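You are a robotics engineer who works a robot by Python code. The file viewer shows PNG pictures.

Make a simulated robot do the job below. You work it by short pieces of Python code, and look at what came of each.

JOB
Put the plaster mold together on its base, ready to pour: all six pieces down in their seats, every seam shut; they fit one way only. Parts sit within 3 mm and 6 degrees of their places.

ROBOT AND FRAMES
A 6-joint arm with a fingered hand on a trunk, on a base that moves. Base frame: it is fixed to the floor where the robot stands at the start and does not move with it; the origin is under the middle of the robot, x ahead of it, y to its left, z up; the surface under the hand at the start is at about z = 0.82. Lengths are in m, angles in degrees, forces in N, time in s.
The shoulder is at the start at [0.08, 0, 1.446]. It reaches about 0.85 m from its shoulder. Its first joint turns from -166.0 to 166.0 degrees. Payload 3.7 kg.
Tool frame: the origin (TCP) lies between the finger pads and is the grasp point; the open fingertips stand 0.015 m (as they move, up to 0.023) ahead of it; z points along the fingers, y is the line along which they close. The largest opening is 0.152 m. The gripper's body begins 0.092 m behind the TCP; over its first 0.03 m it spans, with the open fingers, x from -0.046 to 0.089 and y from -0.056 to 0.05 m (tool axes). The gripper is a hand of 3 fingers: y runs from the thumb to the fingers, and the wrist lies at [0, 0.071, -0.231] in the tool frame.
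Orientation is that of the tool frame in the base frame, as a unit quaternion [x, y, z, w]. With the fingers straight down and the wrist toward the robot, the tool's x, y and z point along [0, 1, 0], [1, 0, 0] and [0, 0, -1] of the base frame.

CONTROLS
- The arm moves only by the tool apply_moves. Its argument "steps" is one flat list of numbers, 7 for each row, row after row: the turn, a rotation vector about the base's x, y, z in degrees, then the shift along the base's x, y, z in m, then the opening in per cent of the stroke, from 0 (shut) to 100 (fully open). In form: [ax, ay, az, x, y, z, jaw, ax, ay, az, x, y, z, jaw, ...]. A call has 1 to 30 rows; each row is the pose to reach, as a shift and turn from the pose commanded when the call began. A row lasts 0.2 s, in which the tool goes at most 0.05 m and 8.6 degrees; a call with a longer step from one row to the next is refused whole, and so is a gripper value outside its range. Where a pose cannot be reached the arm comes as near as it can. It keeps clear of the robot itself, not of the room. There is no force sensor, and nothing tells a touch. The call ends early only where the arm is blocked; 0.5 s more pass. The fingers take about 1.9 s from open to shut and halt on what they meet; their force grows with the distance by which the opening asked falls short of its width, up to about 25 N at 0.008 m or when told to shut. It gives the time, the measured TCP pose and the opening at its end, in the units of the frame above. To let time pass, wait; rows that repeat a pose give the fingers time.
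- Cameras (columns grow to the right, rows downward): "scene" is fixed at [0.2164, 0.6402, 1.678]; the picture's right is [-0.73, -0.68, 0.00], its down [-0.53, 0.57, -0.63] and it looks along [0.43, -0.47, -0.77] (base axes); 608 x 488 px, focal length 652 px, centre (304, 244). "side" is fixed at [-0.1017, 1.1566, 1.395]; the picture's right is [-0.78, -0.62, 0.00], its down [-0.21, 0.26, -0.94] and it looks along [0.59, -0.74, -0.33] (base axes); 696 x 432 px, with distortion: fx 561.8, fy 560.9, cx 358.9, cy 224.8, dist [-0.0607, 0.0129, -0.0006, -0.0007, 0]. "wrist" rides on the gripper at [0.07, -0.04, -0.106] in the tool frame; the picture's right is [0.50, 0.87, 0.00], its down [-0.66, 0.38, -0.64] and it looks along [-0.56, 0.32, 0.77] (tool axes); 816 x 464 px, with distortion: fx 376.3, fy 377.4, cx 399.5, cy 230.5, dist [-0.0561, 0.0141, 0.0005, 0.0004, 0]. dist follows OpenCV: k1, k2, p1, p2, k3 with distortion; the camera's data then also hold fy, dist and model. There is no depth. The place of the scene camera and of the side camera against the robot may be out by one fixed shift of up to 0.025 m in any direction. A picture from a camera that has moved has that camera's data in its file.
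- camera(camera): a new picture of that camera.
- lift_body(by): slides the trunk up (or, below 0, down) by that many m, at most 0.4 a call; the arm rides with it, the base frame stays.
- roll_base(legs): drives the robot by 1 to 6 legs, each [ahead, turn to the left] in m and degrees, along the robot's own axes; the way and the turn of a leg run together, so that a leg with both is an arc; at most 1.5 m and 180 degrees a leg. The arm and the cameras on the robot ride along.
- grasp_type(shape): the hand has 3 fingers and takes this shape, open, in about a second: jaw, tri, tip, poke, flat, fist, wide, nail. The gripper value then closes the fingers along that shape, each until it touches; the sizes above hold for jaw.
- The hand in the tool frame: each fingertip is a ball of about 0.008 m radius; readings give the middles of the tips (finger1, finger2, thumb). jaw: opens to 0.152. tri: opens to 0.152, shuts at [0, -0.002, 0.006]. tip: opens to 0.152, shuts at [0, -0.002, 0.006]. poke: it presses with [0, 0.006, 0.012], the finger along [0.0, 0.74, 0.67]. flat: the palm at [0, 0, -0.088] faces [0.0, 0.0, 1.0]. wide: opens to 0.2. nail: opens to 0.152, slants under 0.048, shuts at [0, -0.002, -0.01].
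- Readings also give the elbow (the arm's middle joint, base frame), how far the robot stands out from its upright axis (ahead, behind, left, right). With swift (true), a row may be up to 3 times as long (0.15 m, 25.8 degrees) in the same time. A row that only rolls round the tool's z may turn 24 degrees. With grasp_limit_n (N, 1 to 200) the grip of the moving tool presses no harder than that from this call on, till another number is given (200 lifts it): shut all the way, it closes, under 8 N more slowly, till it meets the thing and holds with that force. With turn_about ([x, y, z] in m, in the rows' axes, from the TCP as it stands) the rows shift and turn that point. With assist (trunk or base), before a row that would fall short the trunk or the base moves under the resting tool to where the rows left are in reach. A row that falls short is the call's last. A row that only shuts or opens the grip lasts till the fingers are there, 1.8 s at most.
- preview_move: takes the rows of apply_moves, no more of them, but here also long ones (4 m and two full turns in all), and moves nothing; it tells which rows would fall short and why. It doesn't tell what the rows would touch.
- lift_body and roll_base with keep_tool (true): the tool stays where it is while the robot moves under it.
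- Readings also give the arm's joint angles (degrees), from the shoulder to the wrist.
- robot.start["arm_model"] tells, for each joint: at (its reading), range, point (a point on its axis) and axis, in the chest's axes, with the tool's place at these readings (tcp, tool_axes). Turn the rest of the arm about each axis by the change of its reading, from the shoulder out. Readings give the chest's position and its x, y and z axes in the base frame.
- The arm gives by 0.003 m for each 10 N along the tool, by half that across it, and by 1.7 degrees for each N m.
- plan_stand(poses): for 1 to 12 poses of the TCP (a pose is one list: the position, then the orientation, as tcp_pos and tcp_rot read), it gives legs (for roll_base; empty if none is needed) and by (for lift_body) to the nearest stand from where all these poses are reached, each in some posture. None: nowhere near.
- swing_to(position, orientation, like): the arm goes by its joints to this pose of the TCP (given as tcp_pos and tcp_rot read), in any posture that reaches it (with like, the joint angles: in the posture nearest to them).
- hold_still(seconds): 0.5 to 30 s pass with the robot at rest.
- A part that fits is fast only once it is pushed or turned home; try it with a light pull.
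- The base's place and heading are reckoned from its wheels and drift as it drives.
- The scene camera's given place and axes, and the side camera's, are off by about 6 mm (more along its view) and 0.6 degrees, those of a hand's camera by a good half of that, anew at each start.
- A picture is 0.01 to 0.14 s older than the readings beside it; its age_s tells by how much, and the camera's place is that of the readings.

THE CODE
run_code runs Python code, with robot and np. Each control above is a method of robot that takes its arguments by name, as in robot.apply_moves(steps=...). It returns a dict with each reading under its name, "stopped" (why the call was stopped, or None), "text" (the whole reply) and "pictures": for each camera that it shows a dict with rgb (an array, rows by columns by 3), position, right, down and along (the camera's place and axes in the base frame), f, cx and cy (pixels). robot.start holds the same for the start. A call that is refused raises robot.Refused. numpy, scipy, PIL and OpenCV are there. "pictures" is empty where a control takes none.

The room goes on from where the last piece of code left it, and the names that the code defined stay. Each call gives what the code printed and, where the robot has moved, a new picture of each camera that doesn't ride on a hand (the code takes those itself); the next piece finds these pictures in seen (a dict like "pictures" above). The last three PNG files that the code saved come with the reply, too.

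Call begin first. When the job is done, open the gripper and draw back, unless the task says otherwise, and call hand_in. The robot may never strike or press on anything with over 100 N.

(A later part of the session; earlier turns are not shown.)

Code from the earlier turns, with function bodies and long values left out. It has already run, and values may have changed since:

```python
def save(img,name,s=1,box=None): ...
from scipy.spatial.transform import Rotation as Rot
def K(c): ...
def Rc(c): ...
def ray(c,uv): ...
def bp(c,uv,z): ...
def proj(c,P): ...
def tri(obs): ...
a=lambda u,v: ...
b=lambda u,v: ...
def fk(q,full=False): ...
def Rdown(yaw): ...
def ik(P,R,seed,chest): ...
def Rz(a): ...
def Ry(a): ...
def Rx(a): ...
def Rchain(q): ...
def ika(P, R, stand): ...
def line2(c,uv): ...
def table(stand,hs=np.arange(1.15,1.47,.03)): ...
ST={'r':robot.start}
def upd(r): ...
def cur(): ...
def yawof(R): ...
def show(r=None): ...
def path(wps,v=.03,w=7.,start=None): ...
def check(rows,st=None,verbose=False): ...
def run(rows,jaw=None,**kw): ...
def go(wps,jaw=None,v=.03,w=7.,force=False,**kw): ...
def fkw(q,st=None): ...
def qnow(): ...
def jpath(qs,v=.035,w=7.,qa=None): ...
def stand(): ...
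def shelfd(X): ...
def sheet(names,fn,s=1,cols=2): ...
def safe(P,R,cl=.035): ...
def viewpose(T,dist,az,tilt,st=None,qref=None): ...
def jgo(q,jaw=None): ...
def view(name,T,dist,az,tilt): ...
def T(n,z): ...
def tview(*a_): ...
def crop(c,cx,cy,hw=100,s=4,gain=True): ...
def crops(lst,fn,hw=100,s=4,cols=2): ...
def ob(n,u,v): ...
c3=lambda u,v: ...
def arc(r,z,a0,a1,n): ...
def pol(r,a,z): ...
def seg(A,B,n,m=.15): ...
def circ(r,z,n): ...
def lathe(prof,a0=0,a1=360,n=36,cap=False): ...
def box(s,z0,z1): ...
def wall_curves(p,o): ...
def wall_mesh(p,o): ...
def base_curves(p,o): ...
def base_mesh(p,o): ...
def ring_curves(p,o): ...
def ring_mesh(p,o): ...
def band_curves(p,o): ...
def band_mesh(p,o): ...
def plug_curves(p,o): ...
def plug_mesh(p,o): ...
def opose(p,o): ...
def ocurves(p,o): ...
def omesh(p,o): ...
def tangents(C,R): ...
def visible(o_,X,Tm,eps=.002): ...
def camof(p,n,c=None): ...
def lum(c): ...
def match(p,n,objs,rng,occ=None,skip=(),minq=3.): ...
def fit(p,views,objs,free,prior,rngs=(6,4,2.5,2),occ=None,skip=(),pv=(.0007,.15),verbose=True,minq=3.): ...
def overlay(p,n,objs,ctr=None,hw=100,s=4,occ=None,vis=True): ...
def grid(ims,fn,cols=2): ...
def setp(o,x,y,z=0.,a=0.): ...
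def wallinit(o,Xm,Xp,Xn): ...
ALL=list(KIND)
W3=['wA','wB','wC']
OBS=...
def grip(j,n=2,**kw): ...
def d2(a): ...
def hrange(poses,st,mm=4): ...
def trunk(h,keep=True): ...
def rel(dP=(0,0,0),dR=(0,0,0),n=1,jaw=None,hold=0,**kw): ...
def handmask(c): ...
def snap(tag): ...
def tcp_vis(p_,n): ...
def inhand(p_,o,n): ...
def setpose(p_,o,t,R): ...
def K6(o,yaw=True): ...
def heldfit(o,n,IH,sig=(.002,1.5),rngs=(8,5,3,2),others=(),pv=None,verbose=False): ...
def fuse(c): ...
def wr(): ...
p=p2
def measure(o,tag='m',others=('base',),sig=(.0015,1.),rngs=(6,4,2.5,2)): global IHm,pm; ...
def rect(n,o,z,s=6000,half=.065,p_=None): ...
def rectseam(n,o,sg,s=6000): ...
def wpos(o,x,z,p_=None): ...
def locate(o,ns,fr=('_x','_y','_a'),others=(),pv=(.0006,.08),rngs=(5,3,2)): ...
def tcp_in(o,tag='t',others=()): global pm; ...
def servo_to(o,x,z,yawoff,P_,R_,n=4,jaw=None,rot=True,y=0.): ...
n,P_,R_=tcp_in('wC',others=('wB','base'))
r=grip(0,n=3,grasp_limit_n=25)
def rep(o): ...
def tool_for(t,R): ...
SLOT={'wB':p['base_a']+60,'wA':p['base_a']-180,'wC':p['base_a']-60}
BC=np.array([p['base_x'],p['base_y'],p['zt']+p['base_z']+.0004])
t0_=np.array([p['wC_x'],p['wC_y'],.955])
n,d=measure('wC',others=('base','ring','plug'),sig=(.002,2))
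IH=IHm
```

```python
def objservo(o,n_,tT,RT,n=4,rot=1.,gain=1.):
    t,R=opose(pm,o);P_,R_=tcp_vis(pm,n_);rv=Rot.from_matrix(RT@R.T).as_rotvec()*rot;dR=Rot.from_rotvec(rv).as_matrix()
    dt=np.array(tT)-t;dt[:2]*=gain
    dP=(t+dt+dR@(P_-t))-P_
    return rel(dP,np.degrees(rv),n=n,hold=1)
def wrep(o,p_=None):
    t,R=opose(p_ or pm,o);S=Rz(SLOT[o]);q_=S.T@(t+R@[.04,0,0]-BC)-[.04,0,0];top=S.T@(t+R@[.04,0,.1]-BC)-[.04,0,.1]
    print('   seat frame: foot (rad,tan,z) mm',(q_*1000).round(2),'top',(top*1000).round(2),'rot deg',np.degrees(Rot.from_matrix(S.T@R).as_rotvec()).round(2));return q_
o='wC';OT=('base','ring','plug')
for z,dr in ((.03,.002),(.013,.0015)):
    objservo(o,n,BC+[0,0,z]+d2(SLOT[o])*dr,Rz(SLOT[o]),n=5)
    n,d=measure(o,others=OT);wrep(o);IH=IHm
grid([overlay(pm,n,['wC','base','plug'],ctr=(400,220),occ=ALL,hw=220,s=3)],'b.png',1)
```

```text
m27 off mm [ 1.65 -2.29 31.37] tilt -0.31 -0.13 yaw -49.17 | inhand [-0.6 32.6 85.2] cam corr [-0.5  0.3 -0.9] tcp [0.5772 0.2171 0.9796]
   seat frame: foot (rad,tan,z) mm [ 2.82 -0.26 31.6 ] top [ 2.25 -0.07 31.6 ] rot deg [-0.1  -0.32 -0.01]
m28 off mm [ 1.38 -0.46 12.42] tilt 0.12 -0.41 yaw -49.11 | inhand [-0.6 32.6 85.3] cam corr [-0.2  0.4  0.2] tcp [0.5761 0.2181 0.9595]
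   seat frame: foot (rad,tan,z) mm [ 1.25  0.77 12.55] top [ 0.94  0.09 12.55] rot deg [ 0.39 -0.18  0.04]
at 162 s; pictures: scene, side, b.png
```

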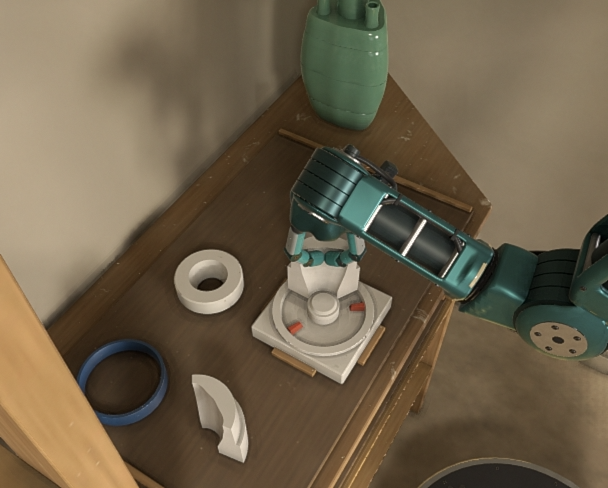

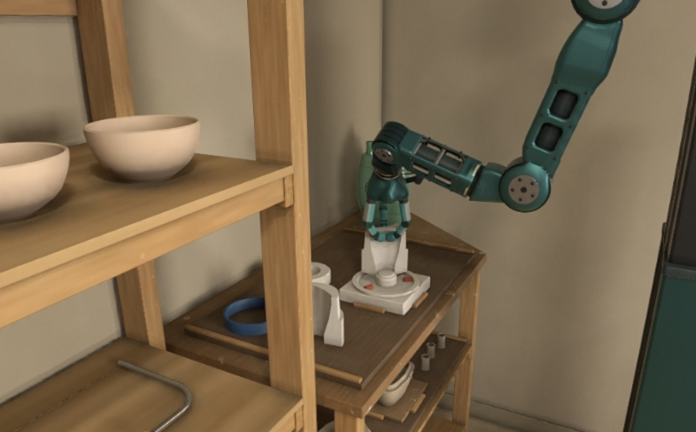

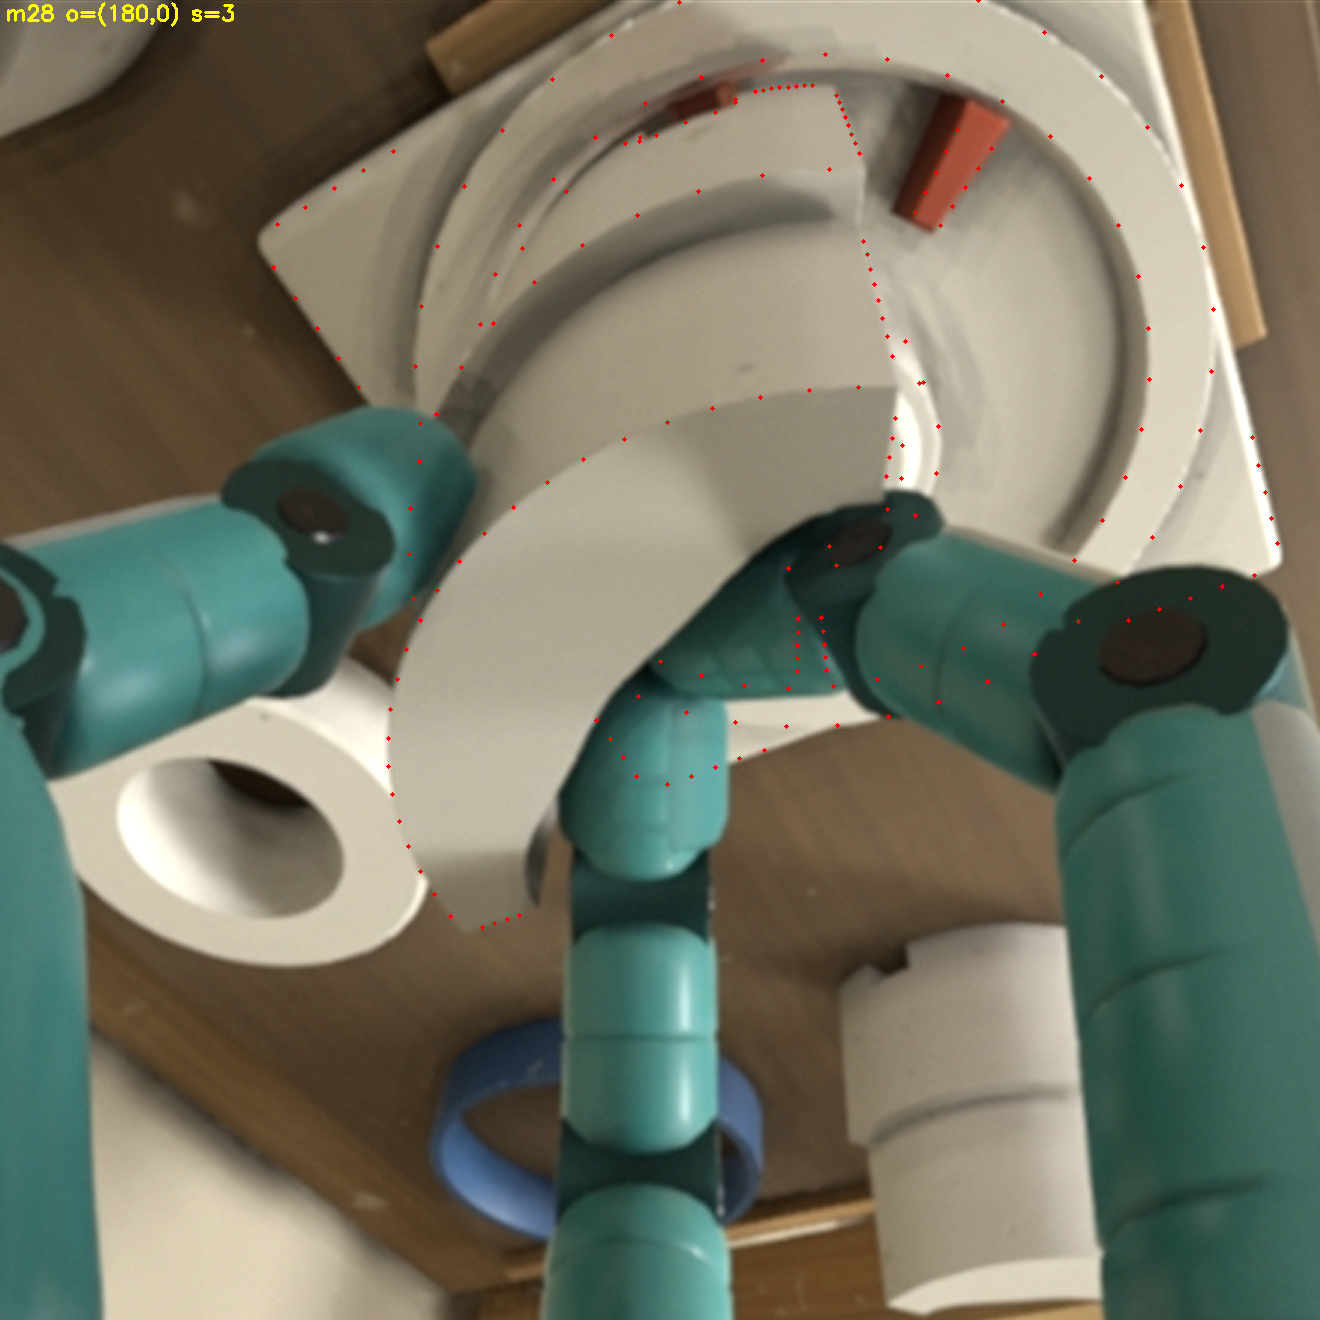

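```python
objservo(o,n,BC+[0,0,.004]+d2(SLOT[o])*.0004,Rz(SLOT[o]),n=5,rot=.4,gain=.6)
n,d=measure(o,others=OT);wrep(o);rep(o);IH=IHm
objservo(o,n,BC+[0,0,-.0008]+d2(SLOT[o])*.0003,Rz(SLOT[o]),n=4,rot=.3,gain=.5)
n,d=measure(o,others=OT);wrep(o);rep(o);IH=IHm
grid([overlay(pm,n,['wC','base','plug'],ctr=(400,220),occ=ALL,hw=220,s=3)],'b.png',1)
```

```text
m29 off mm [ 2.41 -0.67  3.71] tilt 0.16 -0.74 yaw -49.28 | inhand [-1.3 32.4 85.6] cam corr [-0.6 -0.  -0.7] tcp [0.5769 0.2181 0.9519]
   seat frame: foot (rad,tan,z) mm [2.09 1.29 3.96] top [1.45 0.14 3.95] rot deg [ 0.66 -0.37 -0.13]
   in-hand tilt deg [ 0.38 -3.53] yaw -88.36 tips [[0.0082, 0.0044, -0.0017], [-0.008, 0.0039, -0.0007], [-0.0003, -0.03, 0.0059]]
m30 off mm [ 0.06 -0.61  0.48] tilt 0.05 -0.14 yaw -49.2 | inhand [-0.7 32.4 85.3] cam corr [0.1 0.1 0.3] tcp [0.5748 0.2183 0.9473]
   seat frame: foot (rad,tan,z) mm [ 0.5  -0.38  0.52] top [ 0.41 -0.62  0.52] rot deg [ 0.14 -0.05 -0.04]
   in-hand tilt deg [ 0.12 -3.52] yaw -88.44 tips [[0.0082, 0.0044, -0.0017], [-0.008, 0.0039, -0.0007], [-0.0003, -0.03, 0.0059]]
at 164 s; pictures: scene, side, b.png
```

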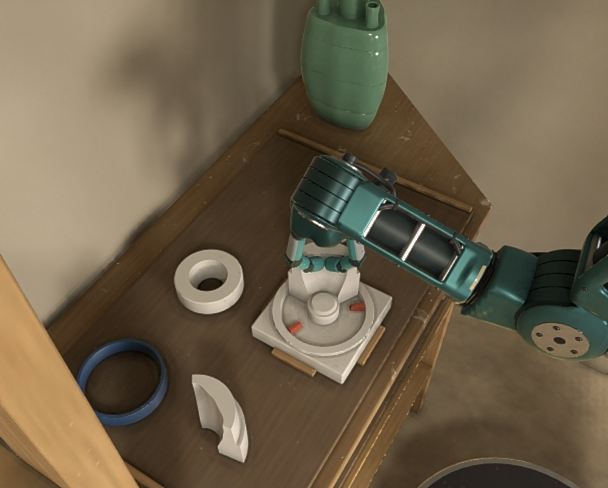

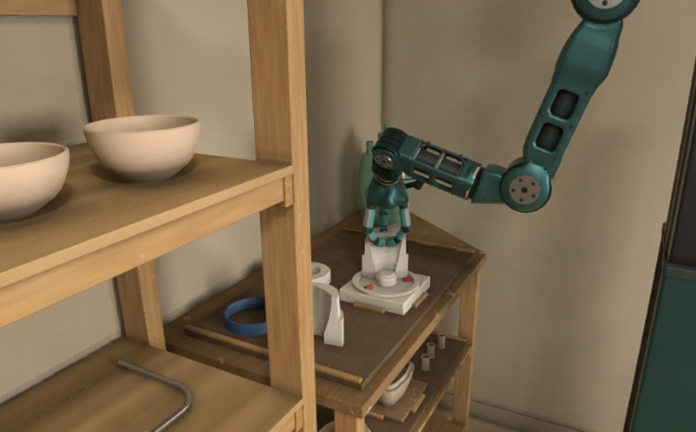

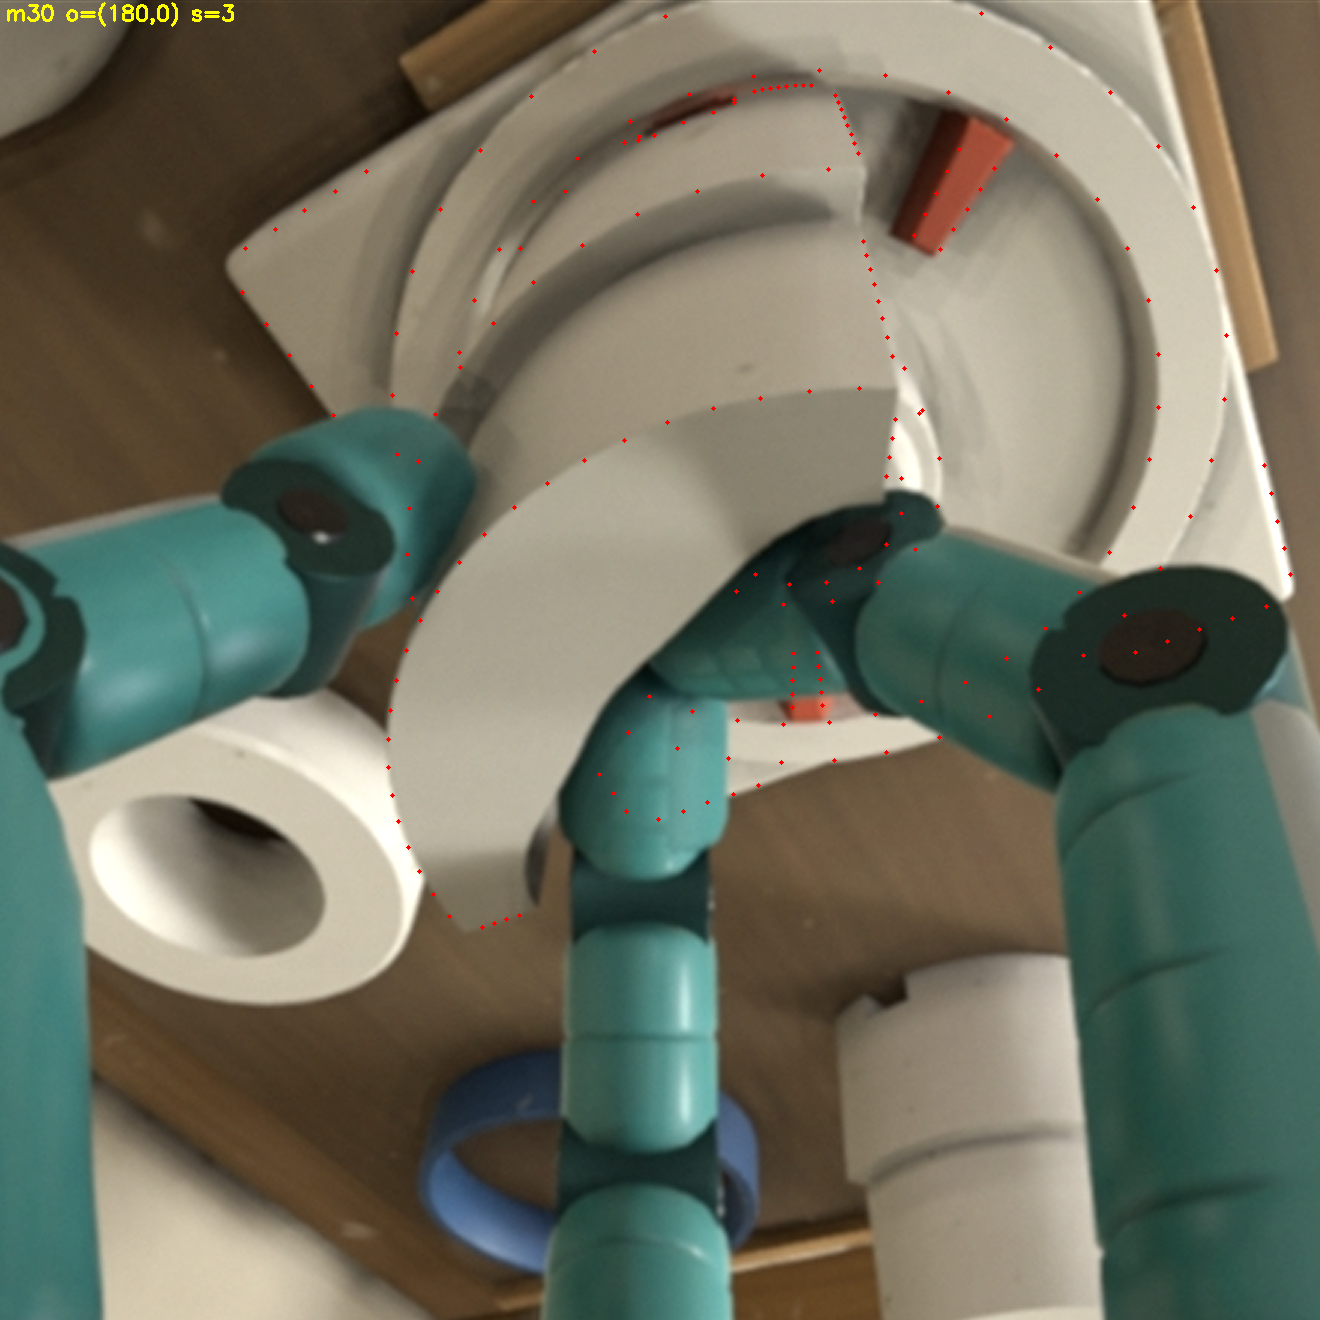

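```python
rel((0,0,-.001),n=2,hold=1)
n,d=measure(o,others=OT);wrep(o);rep(o);IH=IHm
grip(38,n=4);print(ST['r']['fingertips'])
n,d=measure(o,'a',others=OT,sig=(.003,3));wrep(o);na=n;pa=pm
rel((0,0,.045),n=7,hold=1);nb=snap('a')
def settle(o,ns,others,init=None,show_=True):
    global pm
    p_=dict(p)
    if init is not None: setpose(p_,o,*init)
    pm=fit(p_,ns,[o]+list(others),K6(o,o in W3),{},rngs=(5,3,2),occ=ALL,pv=(.0006,.08),verbose=False)
    if o in W3: wrep(o)
    else: print(o,((opose(pm,o)[0]-BC)*1000).round(2),round(pm[o+'_rx'],2),round(pm[o+'_ry'],2))
    return pm
settle(o,[na,nb],OT,opose(pa,o))
grid([overlay(pm,nb,['wC','base','plug'],ctr=(400,220),occ=ALL,hw=220,s=3)],'b.png',1)
```

```text
m31 off mm [-0.28 -0.53  0.57] tilt -0.01 -0.07 yaw -49.13 | inhand [-0.4 32.4 85.1] cam corr [0.1 0.1 0.3] tcp [0.5745 0.2186 0.9473]
   seat frame: foot (rad,tan,z) mm [ 0.21 -0.54  0.6 ] top [ 0.13 -0.63  0.6 ] rot deg [ 0.05 -0.05  0.02]
   in-hand tilt deg [ 0.01 -3.62] yaw -88.52 tips [[0.0082, 0.0044, -0.0017], [-0.008, 0.0039, -0.0007], [-0.0003, -0.03, 0.0059]]
[[0.032, 0.0186, 0.0061], [-0.0335, 0.0188, 0.0054], [-0.0002, -0.037, 0.0058]]
a32 off mm [-1.23  0.44  0.34] tilt 0.01 -0.07 yaw -48.37 | inhand [-0.6 33.1 84. ] cam corr [-1.4  0.  -0.7] tcp [0.5759 0.2191 0.9469]
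   seat frame: foot (rad,tan,z) mm [-1.14 -0.09  0.37] top [-1.21 -0.2   0.37] rot deg [ 0.06 -0.04  0.79]
   seat frame: foot (rad,tan,z) mm [-1.22 -0.07  0.29] top [-1.22 -0.18  0.29] rot deg [ 0.06 -0.    0.84]
at 168 s; pictures: scene, side, b.png
```

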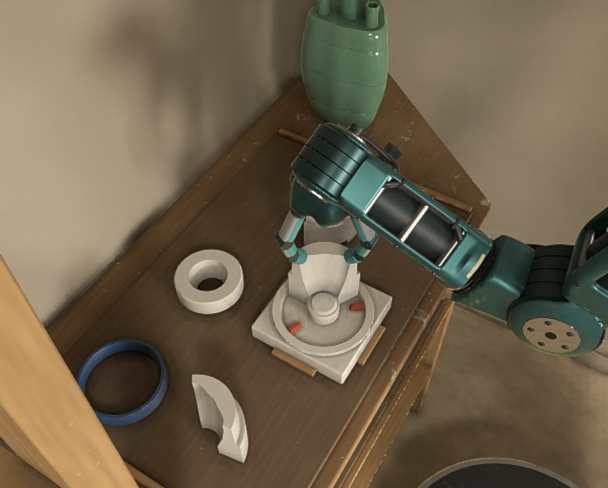

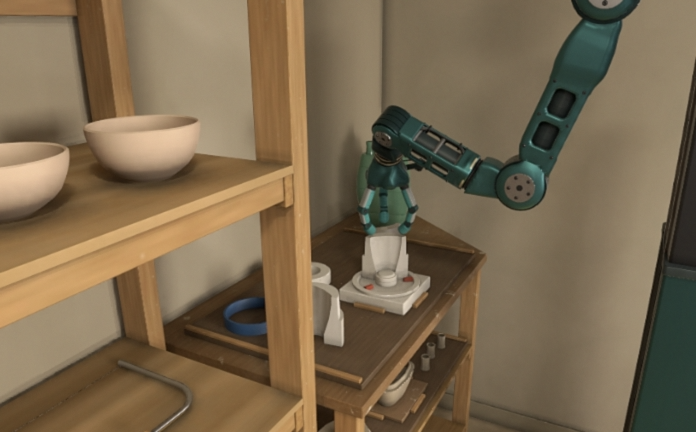

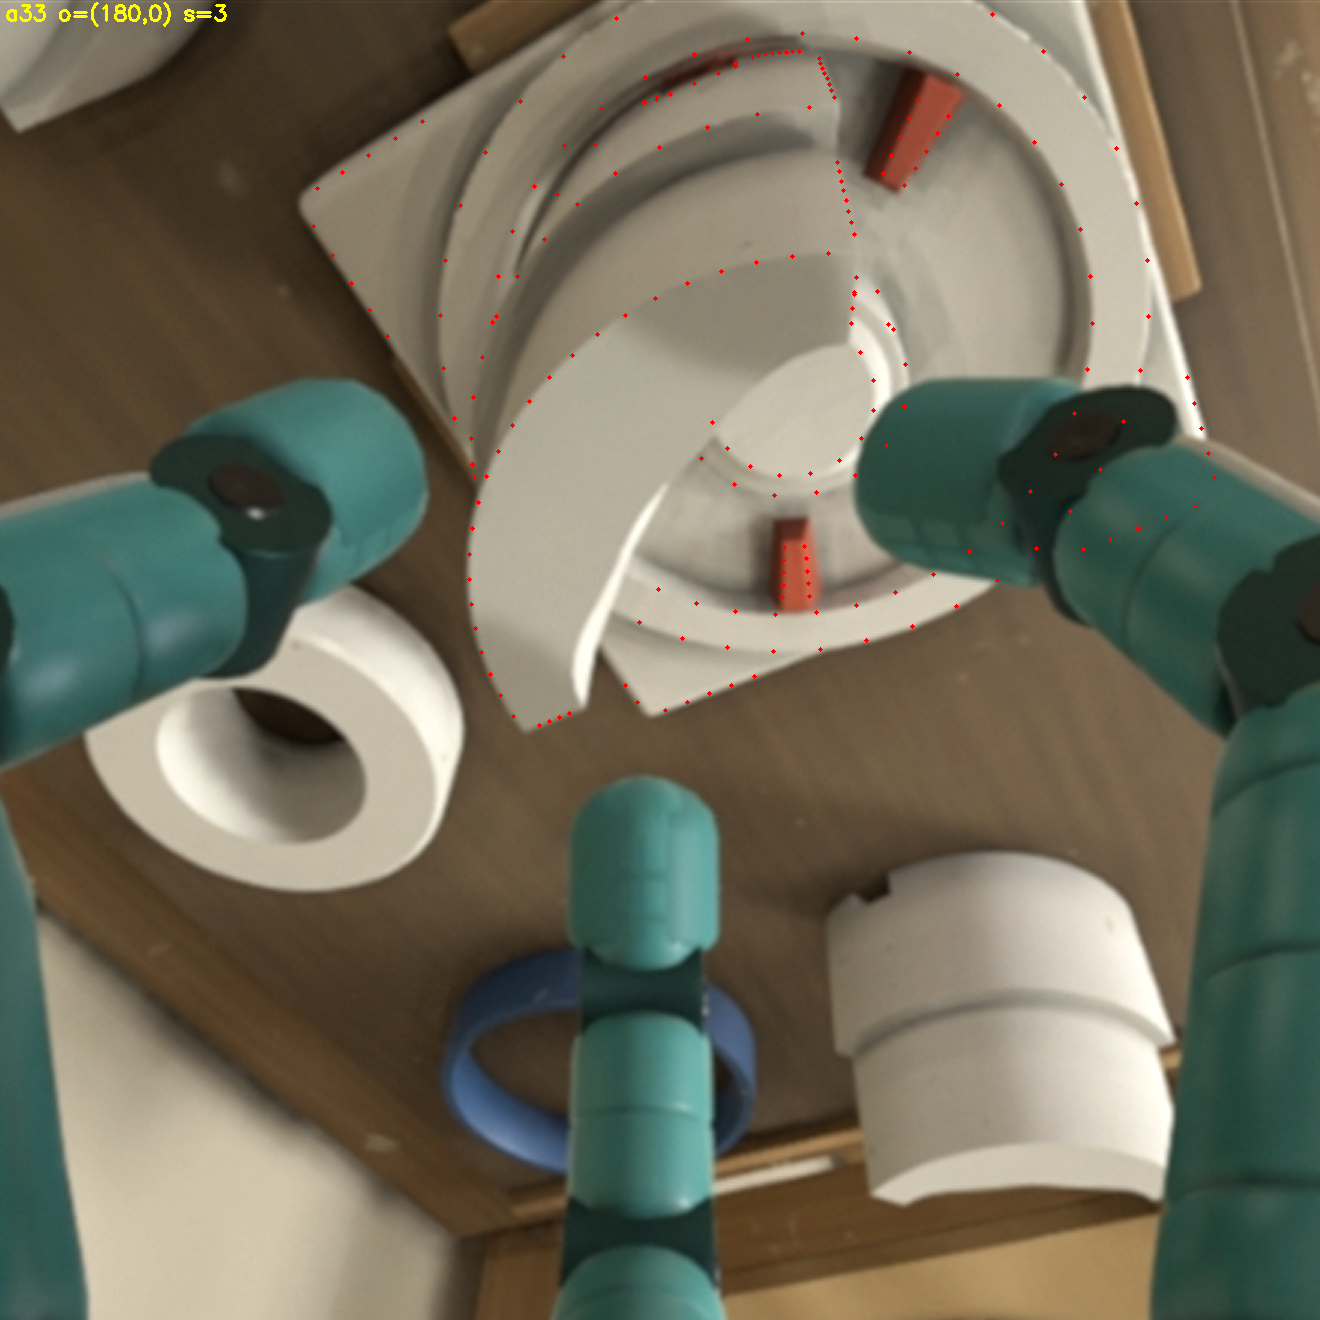

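```python
setpose(p,'wC',*opose(pm,'wC'));OBS['wC']=(*wpos('wC',.035,0)[:2],.055,.961)
grip(100)
def view2(tag,T_,dist,az,tilt):
    b_=viewpose(T_,dist,az,tilt)
    if b_ is None: print(tag,'no view');return None
    jgo(b_[1]);n=snap(tag);print(n,ST['r']['joint angles']);return n
rel((0,0,.02),n=2)
ns=[view2('v',BC+[0,0,.03],.27,-10,25),view2('v',BC+[0,0,.03],.27,30,8)]
ns=[x for x in ns if x]
pm=fit(p,ns+[nb],['wC','plug','base','ring','wB'],K6('wC')+K6('plug',False)[:3],{},rngs=(4,3,2),occ=ALL,pv=(.0006,.08),verbose=False);wrep('wC');print((opose(pm,'plug')[0]-BC)*1000)
grid([overlay(pm,n,['base','wC','plug'],occ=ALL,hw=133.4,s=6)[:1600,:1600] for n in ns[:1]],'a.png',1)
grid([overlay(pm,n,['base','wC','plug'],occ=ALL,hw=133.4,s=6)[:1600,:1600] for n in ns[1:]],'b.png',1)
```

```text
v34 [-40.7, 2.6, 0.0, 99.6, -81.8, -98.4, -116.1]
v35 [-24.3, 12.3, 0.0, 102.5, -62.7, -98.5, -135.4]
   seat frame: foot (rad,tan,z) mm [-0.99 -0.13  0.55] top [-1.1  -0.35  0.55] rot deg [ 0.13 -0.07  0.9 ]
[-0.3386 -0.0808  1.1403]
at 174 s; pictures: scene, side, a.png, b.png
```

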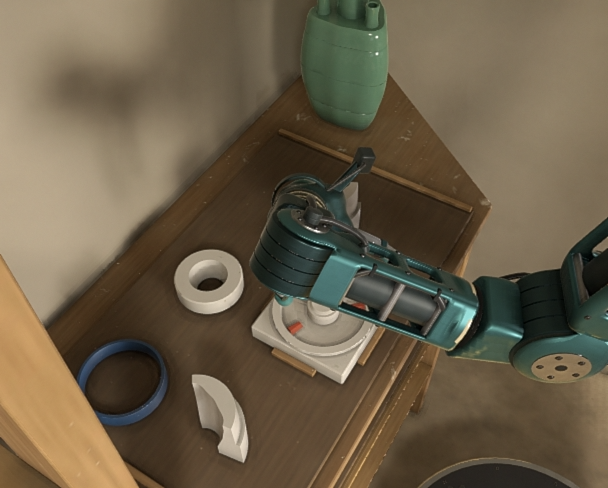

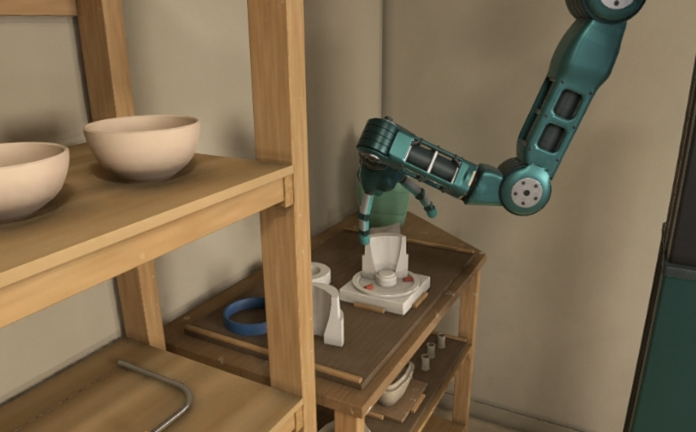

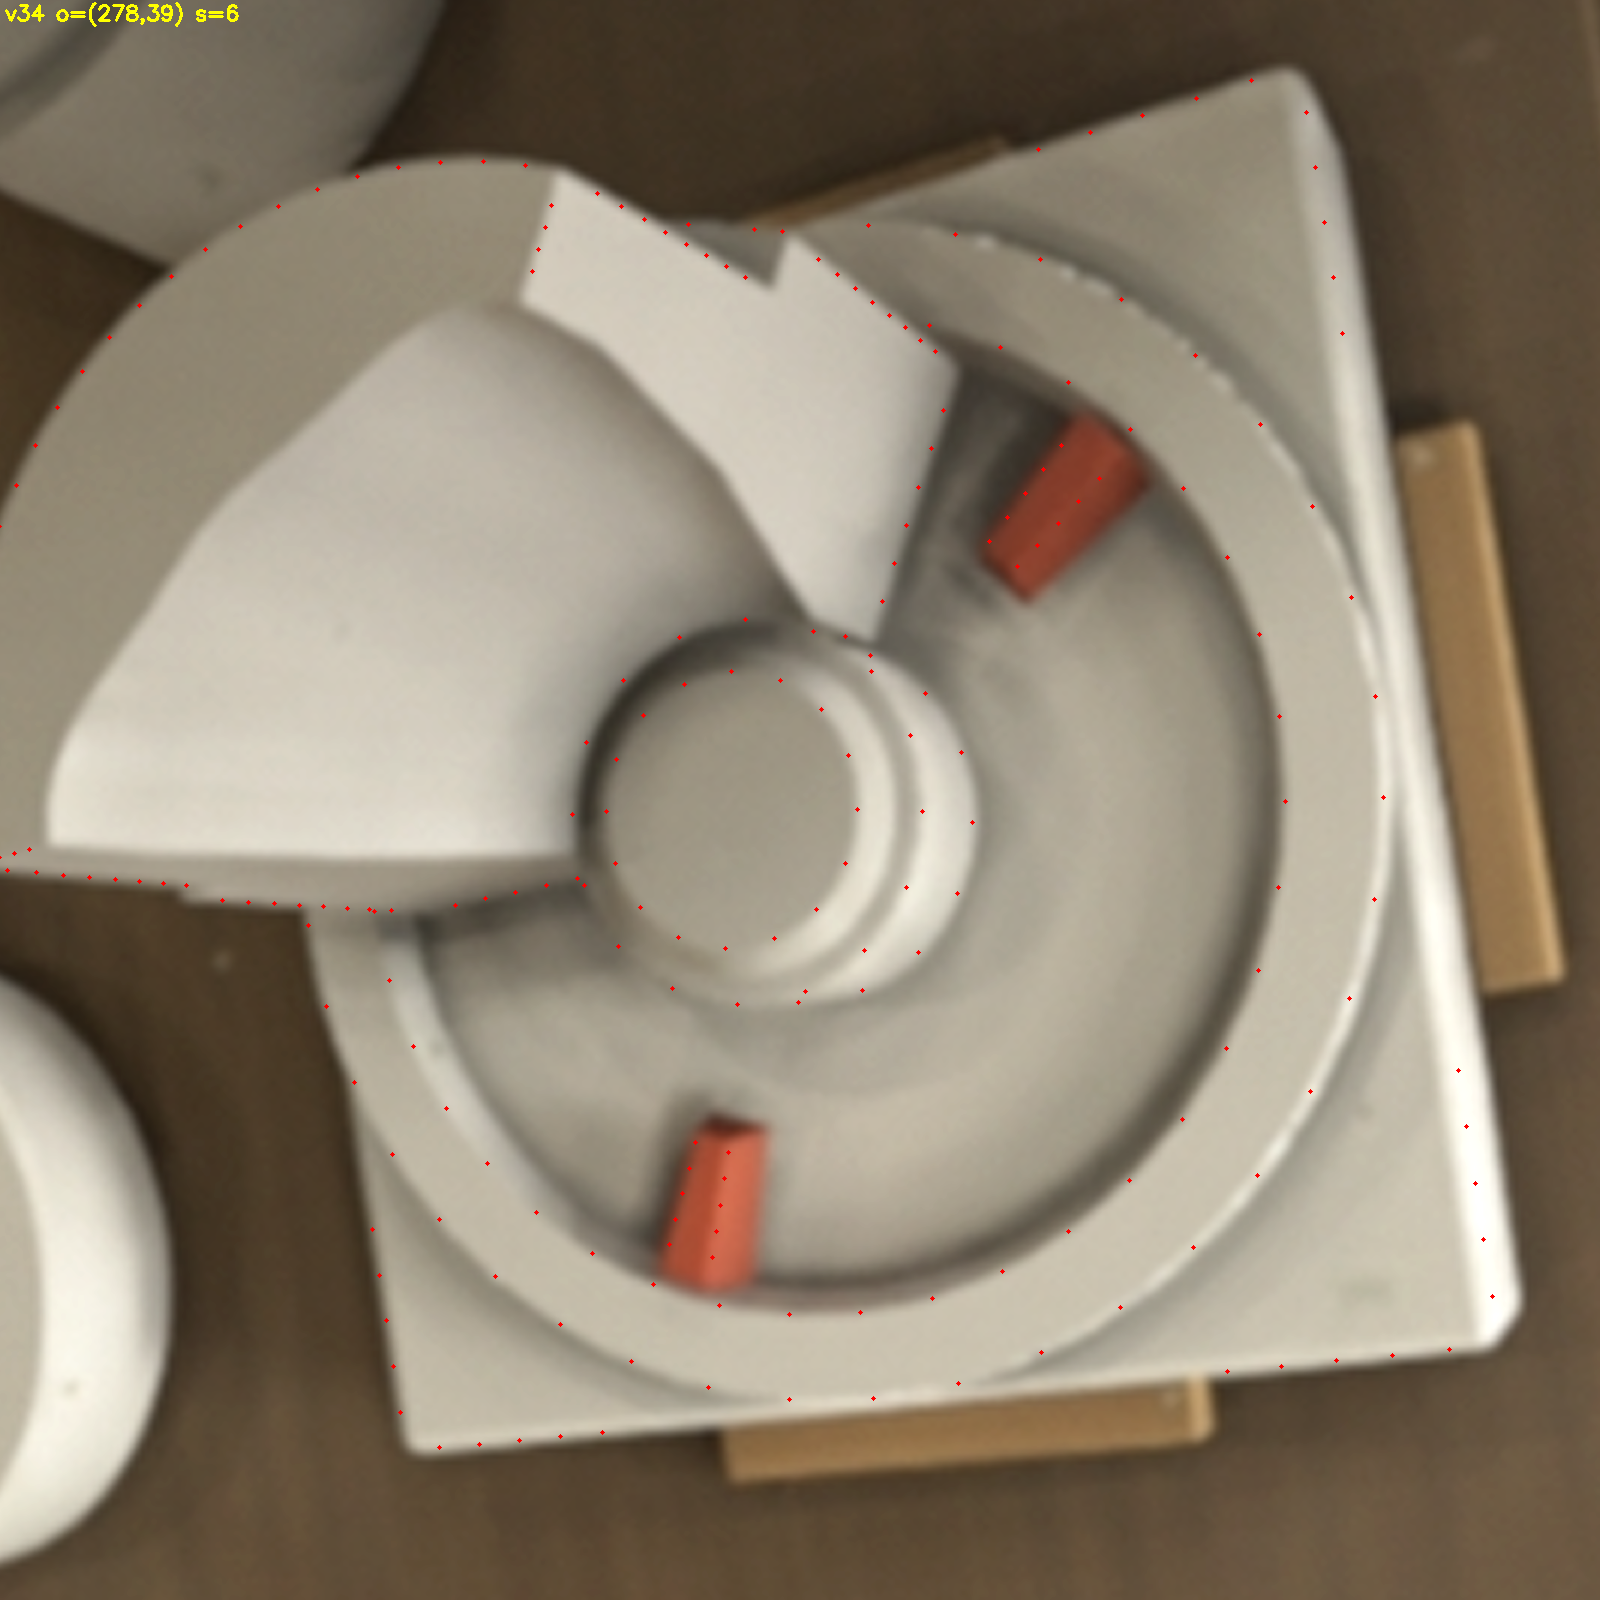

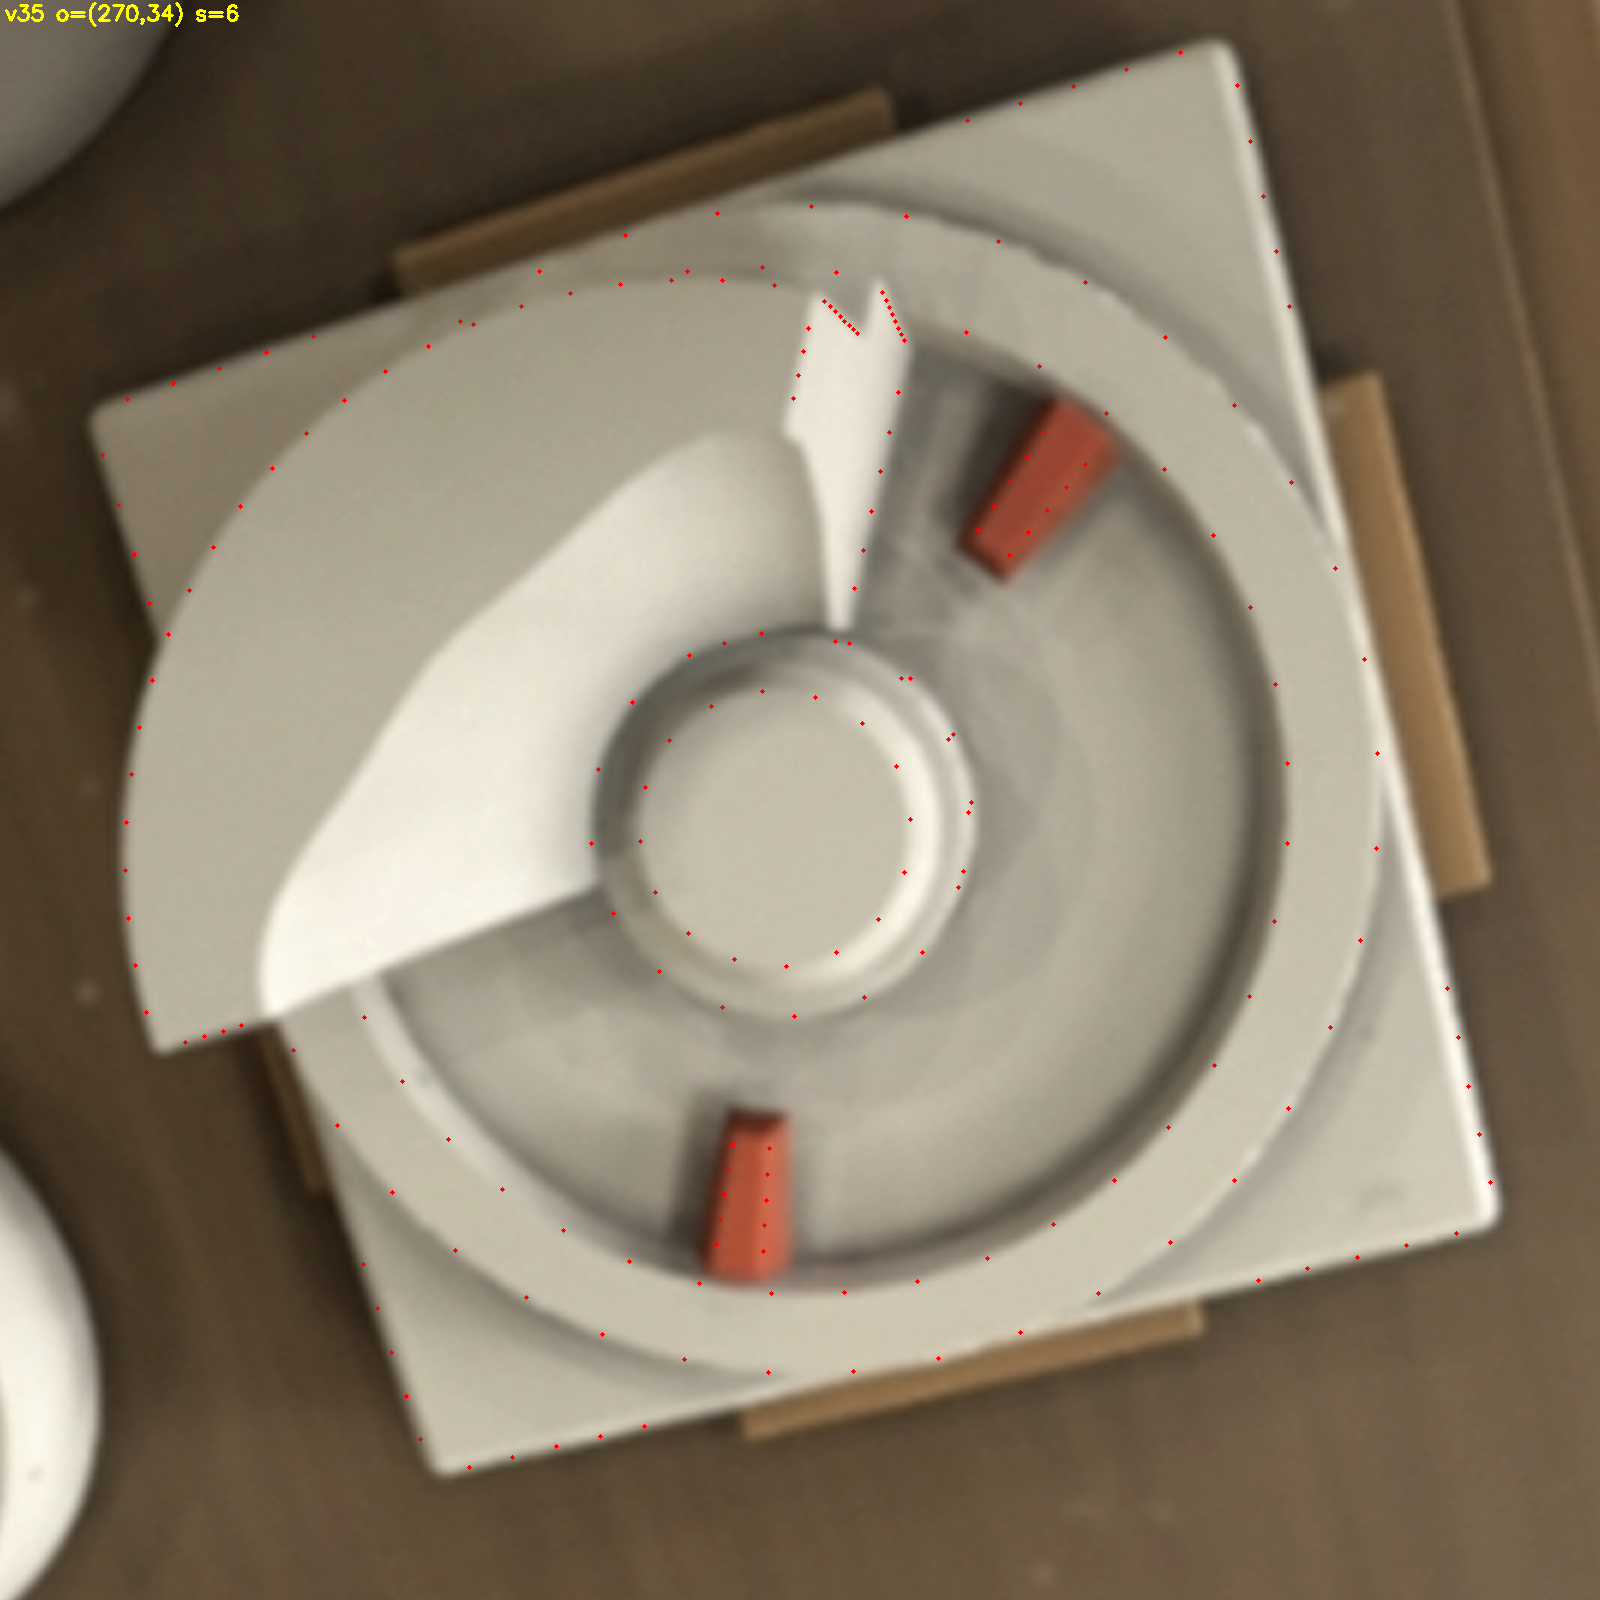

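```python
setpose(p,'wC',*opose(pm,'wC'))
def marg(poses,S,h):
    st=(S[0]-.08,S[1],0,h);m=99;sg=set()
    for P,R in poses:
        s=ika(np.array(P),R,st)
        if not s: return -9
        m=min(m,s[0][1]);sg.add(s[0][0][6]>0)
    return m if len(sg)==1 else -8
pB=[(BC+d2(SLOT['wB'])*(.046+dr)+[0,0,z],Rdown(SLOT['wB']+dy)) for dr,z in ((0,.088),(.02,.125)) for dy in (-3,3)]
pA=[(wpos('wA',.046,z),Rdown(p['wA_a'])) for z in (.088,.16)]+[(BC+d2(SLOT['wA'])*(.046+dr)+[0,0,z],Rdown(SLOT['wA'])) for dr,z in ((0,.088),(.03,.135))]
for sx in (.02,.04,.06,.08,.1,.12,.14,.16):
    s=''
    for sy in (.26,.3,.33,.36,.39,.42,.46):
        mb=max((marg(pB,(sx,sy),h),h) for h in np.arange(1.3,1.476,.0125));ma=max((marg(pA,(sx,sy),h),h) for h in np.arange(1.3,1.476,.025))
        s+=f' {sy}:[{mb[0]:4.1f}@{mb[1]:.2f} {ma[0]:3.0f}]'
    print(sx,s)
```

```text
0.02  0.26:[ 1.9@1.32   8] 0.3:[ 3.4@1.34  13] 0.33:[ 6.2@1.35  17] 0.36:[ 6.7@1.35  21] 0.39:[ 7.0@1.34  22] 0.42:[ 7.7@1.32  21] 0.46:[ 8.7@1.30  19]
0.04  0.26:[ 4.2@1.39   9] 0.3:[ 6.4@1.40  15] 0.33:[ 7.0@1.40  19] 0.36:[ 8.4@1.40  23] 0.39:[ 8.9@1.40  23] 0.42:[10.6@1.39  21] 0.46:[10.6@1.36  19]
0.06  0.26:[ 5.6@1.44   9] 0.3:[ 6.8@1.44  15] 0.33:[ 7.8@1.44  19] 0.36:[ 9.3@1.44  23] 0.39:[11.4@1.44  21] 0.42:[11.5@1.42  19] 0.46:[13.3@1.41  16]
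0.08  0.26:[ 6.2@1.47   9] 0.3:[ 8.9@1.47  15] 0.33:[10.0@1.47  20] 0.36:[11.6@1.47  21] 0.39:[13.7@1.47  19] 0.42:[13.7@1.46  17] 0.46:[15.3@1.45  14]
0.1  0.26:[ 2.8@1.47  10] 0.3:[ 4.0@1.47  16] 0.33:[ 5.4@1.47  20] 0.36:[ 7.2@1.47  19] 0.39:[ 9.4@1.47  17] 0.42:[12.0@1.47  15] 0.46:[15.9@1.47  12]
0.12  0.26:[-1.2@1.47  10] 0.3:[ 0.4@1.47  17] 0.33:[ 2.0@1.47  20] 0.36:[ 4.0@1.47  18] 0.39:[ 6.3@1.47  15] 0.42:[ 8.9@1.47  13] 0.46:[12.7@1.47  10]
0.14  0.26:[-4.5@1.47  11] 0.3:[-2.5@1.47  17] 0.33:[-0.7@1.47  19] 0.36:[ 1.5@1.47  16] 0.39:[ 3.9@1.47  14] 0.42:[ 6.5@1.47  11] 0.46:[10.3@1.47   8]
0.16  0.26:[-7.2@1.47  11] 0.3:[-5.0@1.47  18] 0.33:[-3.0@1.47  18] 0.36:[-0.7@1.47  15] 0.39:[ 1.8@1.47  12] 0.42:[ 4.5@1.47  10] 0.46:[ 8.4@1.47   6]
at 174 s; pictures: none, as the robot has not moved
```

```python
o='wB';OT=('base','ring','wC','plug')
s=ika(np.array([.6,.17,1.04]),Rdown(140),stand())[0];print(s[:2]);jgo(s[0]);grip(33)
print(check(path([(wpos(o,.046,.16),Rdown(p[o+'_a'])),(wpos(o,.046,.085),Rdown(p[o+'_a']))])))
go([(wpos(o,.046,.17),Rdown(p[o+'_a'])),(wpos(o,.046,.122),Rdown(p[o+'_a']))],v=.02);show()
n,P_,R_=tcp_in(o,others=OT)
servo_to(o,.0458,.086,0,P_,R_,n=6)
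n,P_,R_=tcp_in(o,others=OT)
grid([overlay(pm,n,[o,*OT],ctr=(400,220),occ=ALL,hw=220,s=3)],'b.png',1)
```

```text
(array([   5.3412,   17.7404,    0.    ,  108.5786,  -27.6055,  -95.343 , -144.496 ]), np.float64(19.656978767277565))
(np.float64(6.8), np.float64(1.144))
t 179.7 P [0.6444 0.106  0.9528] yaw 158.0 z [-0.0067  0.0027 -1.    ] gap 0.0493 q [17.5, 18.5, 0.0, 87.1, -11.0, -67.3, -163.6] h 1.4581 st [0.1047, 0.1628, 11.3] stopped None
t36 tcp in wB [ 46.1  -0.7 118.5] yaw rel 0.06 z [-0.0061  0.0005 -1.    ] corr [-0.1  0.5 -1.1]
t37 tcp in wB [46.4  0.  86.9] yaw rel 0.07 z [ 0.0063 -0.0002 -1.    ] corr [-0.9  0.1 -0.3]
at 181 s; pictures: scene, side, b.png
```

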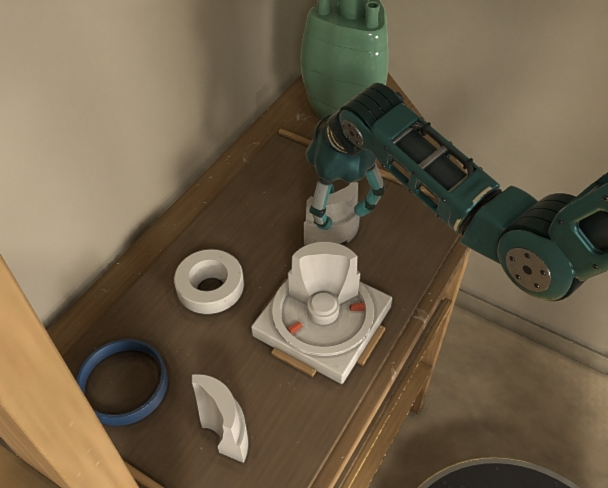

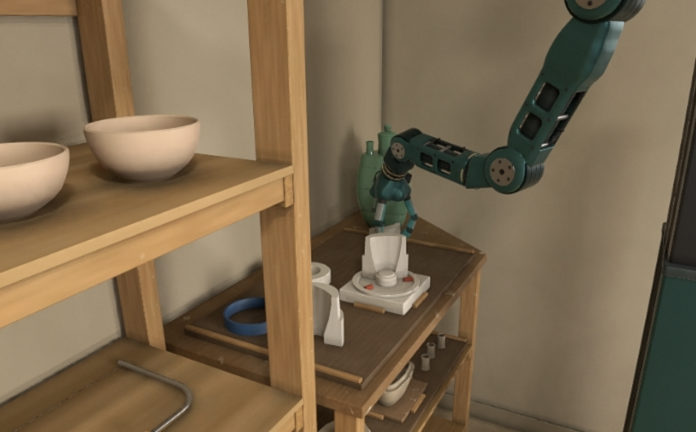

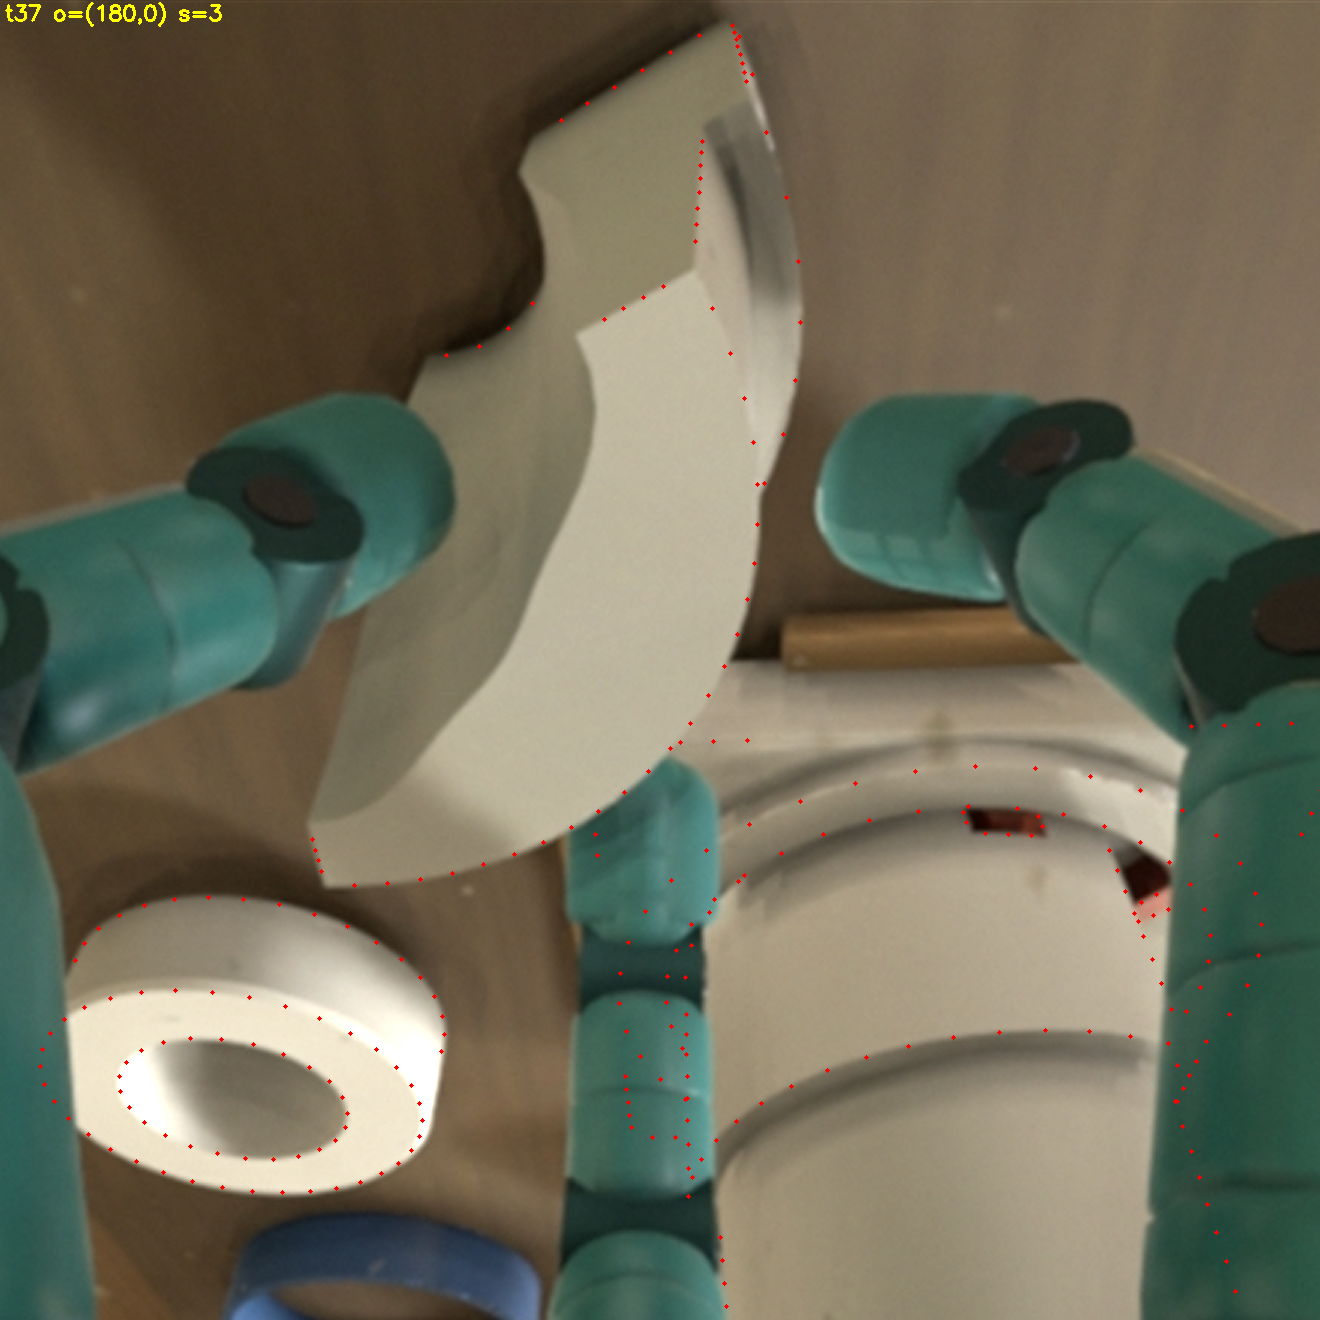

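```python
IH=inhand(pm,o,n)
grip(24,n=2);print(ST['r']['fingertips'])
r=grip(0,n=3,grasp_limit_n=18);print(r['finger_gap'],r['fingertips'])
n,d=measure(o,others=OT,sig=(.003,3));rep(o);IH=IHm
rel((0,0,.02),n=6,hold=2)
n,d=measure(o,others=OT,sig=(.003,3));rep(o);IH=IHm
upd(robot.hold_still(seconds=2))
n,d=measure(o,others=OT,sig=(.003,3));rep(o);IH=IHm
grid([overlay(pm,n,[o,*OT],ctr=(400,220),occ=ALL,hw=220,s=3)],'b.png',1)
```

```text
[[0.0228, 0.0132, 0.0059], [-0.0228, 0.013, 0.0064], [-0.0004, -0.0258, 0.0055]]
0.0267 [[0.0152, 0.0078, 0.0035], [-0.0149, 0.0093, 0.0052], [0.0005, -0.023, 0.0056]]
m38 off mm [ 129.84 -149.67  -27.87] tilt 0.64 1.09 yaw 159.73 | inhand [ -0.8 -45.1  87.8] cam corr [-0.4  0.5  0.2] tcp [0.6448 0.1057 0.9194]
   in-hand tilt deg [ 0.14 -1.7 ] yaw 88.27 tips [[0.0152, 0.0078, 0.0035], [-0.0149, 0.0093, 0.0052], [0.0005, -0.023, 0.0056]]
m39 off mm [ 130.56 -148.73   -8.14] tilt 1.51 1.13 yaw 160.05 | inhand [ -2.  -44.8  88.3] cam corr [-0.3 -0.3 -0.9] tcp [0.6453 0.1061 0.9408]
   in-hand tilt deg [ 0.89 -1.93] yaw 87.93 tips [[0.0145, 0.0087, 0.0046], [-0.0154, 0.0077, 0.0053], [0.0005, -0.023, 0.0056]]
m40 off mm [ 130.79 -148.87   -8.11] tilt 1.37 0.86 yaw 160.03 | inhand [ -1.9 -45.2  88.1] cam corr [-0.4 -0.2 -0.9] tcp [0.6453 0.1061 0.9407]
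   in-hand tilt deg [ 0.85 -1.63] yaw 87.92 tips [[0.0145, 0.0087, 0.0046], [-0.0154, 0.009, 0.004], [0.0005, -0.023, 0.0056]]
at 188 s; pictures: scene, side, b.png
```

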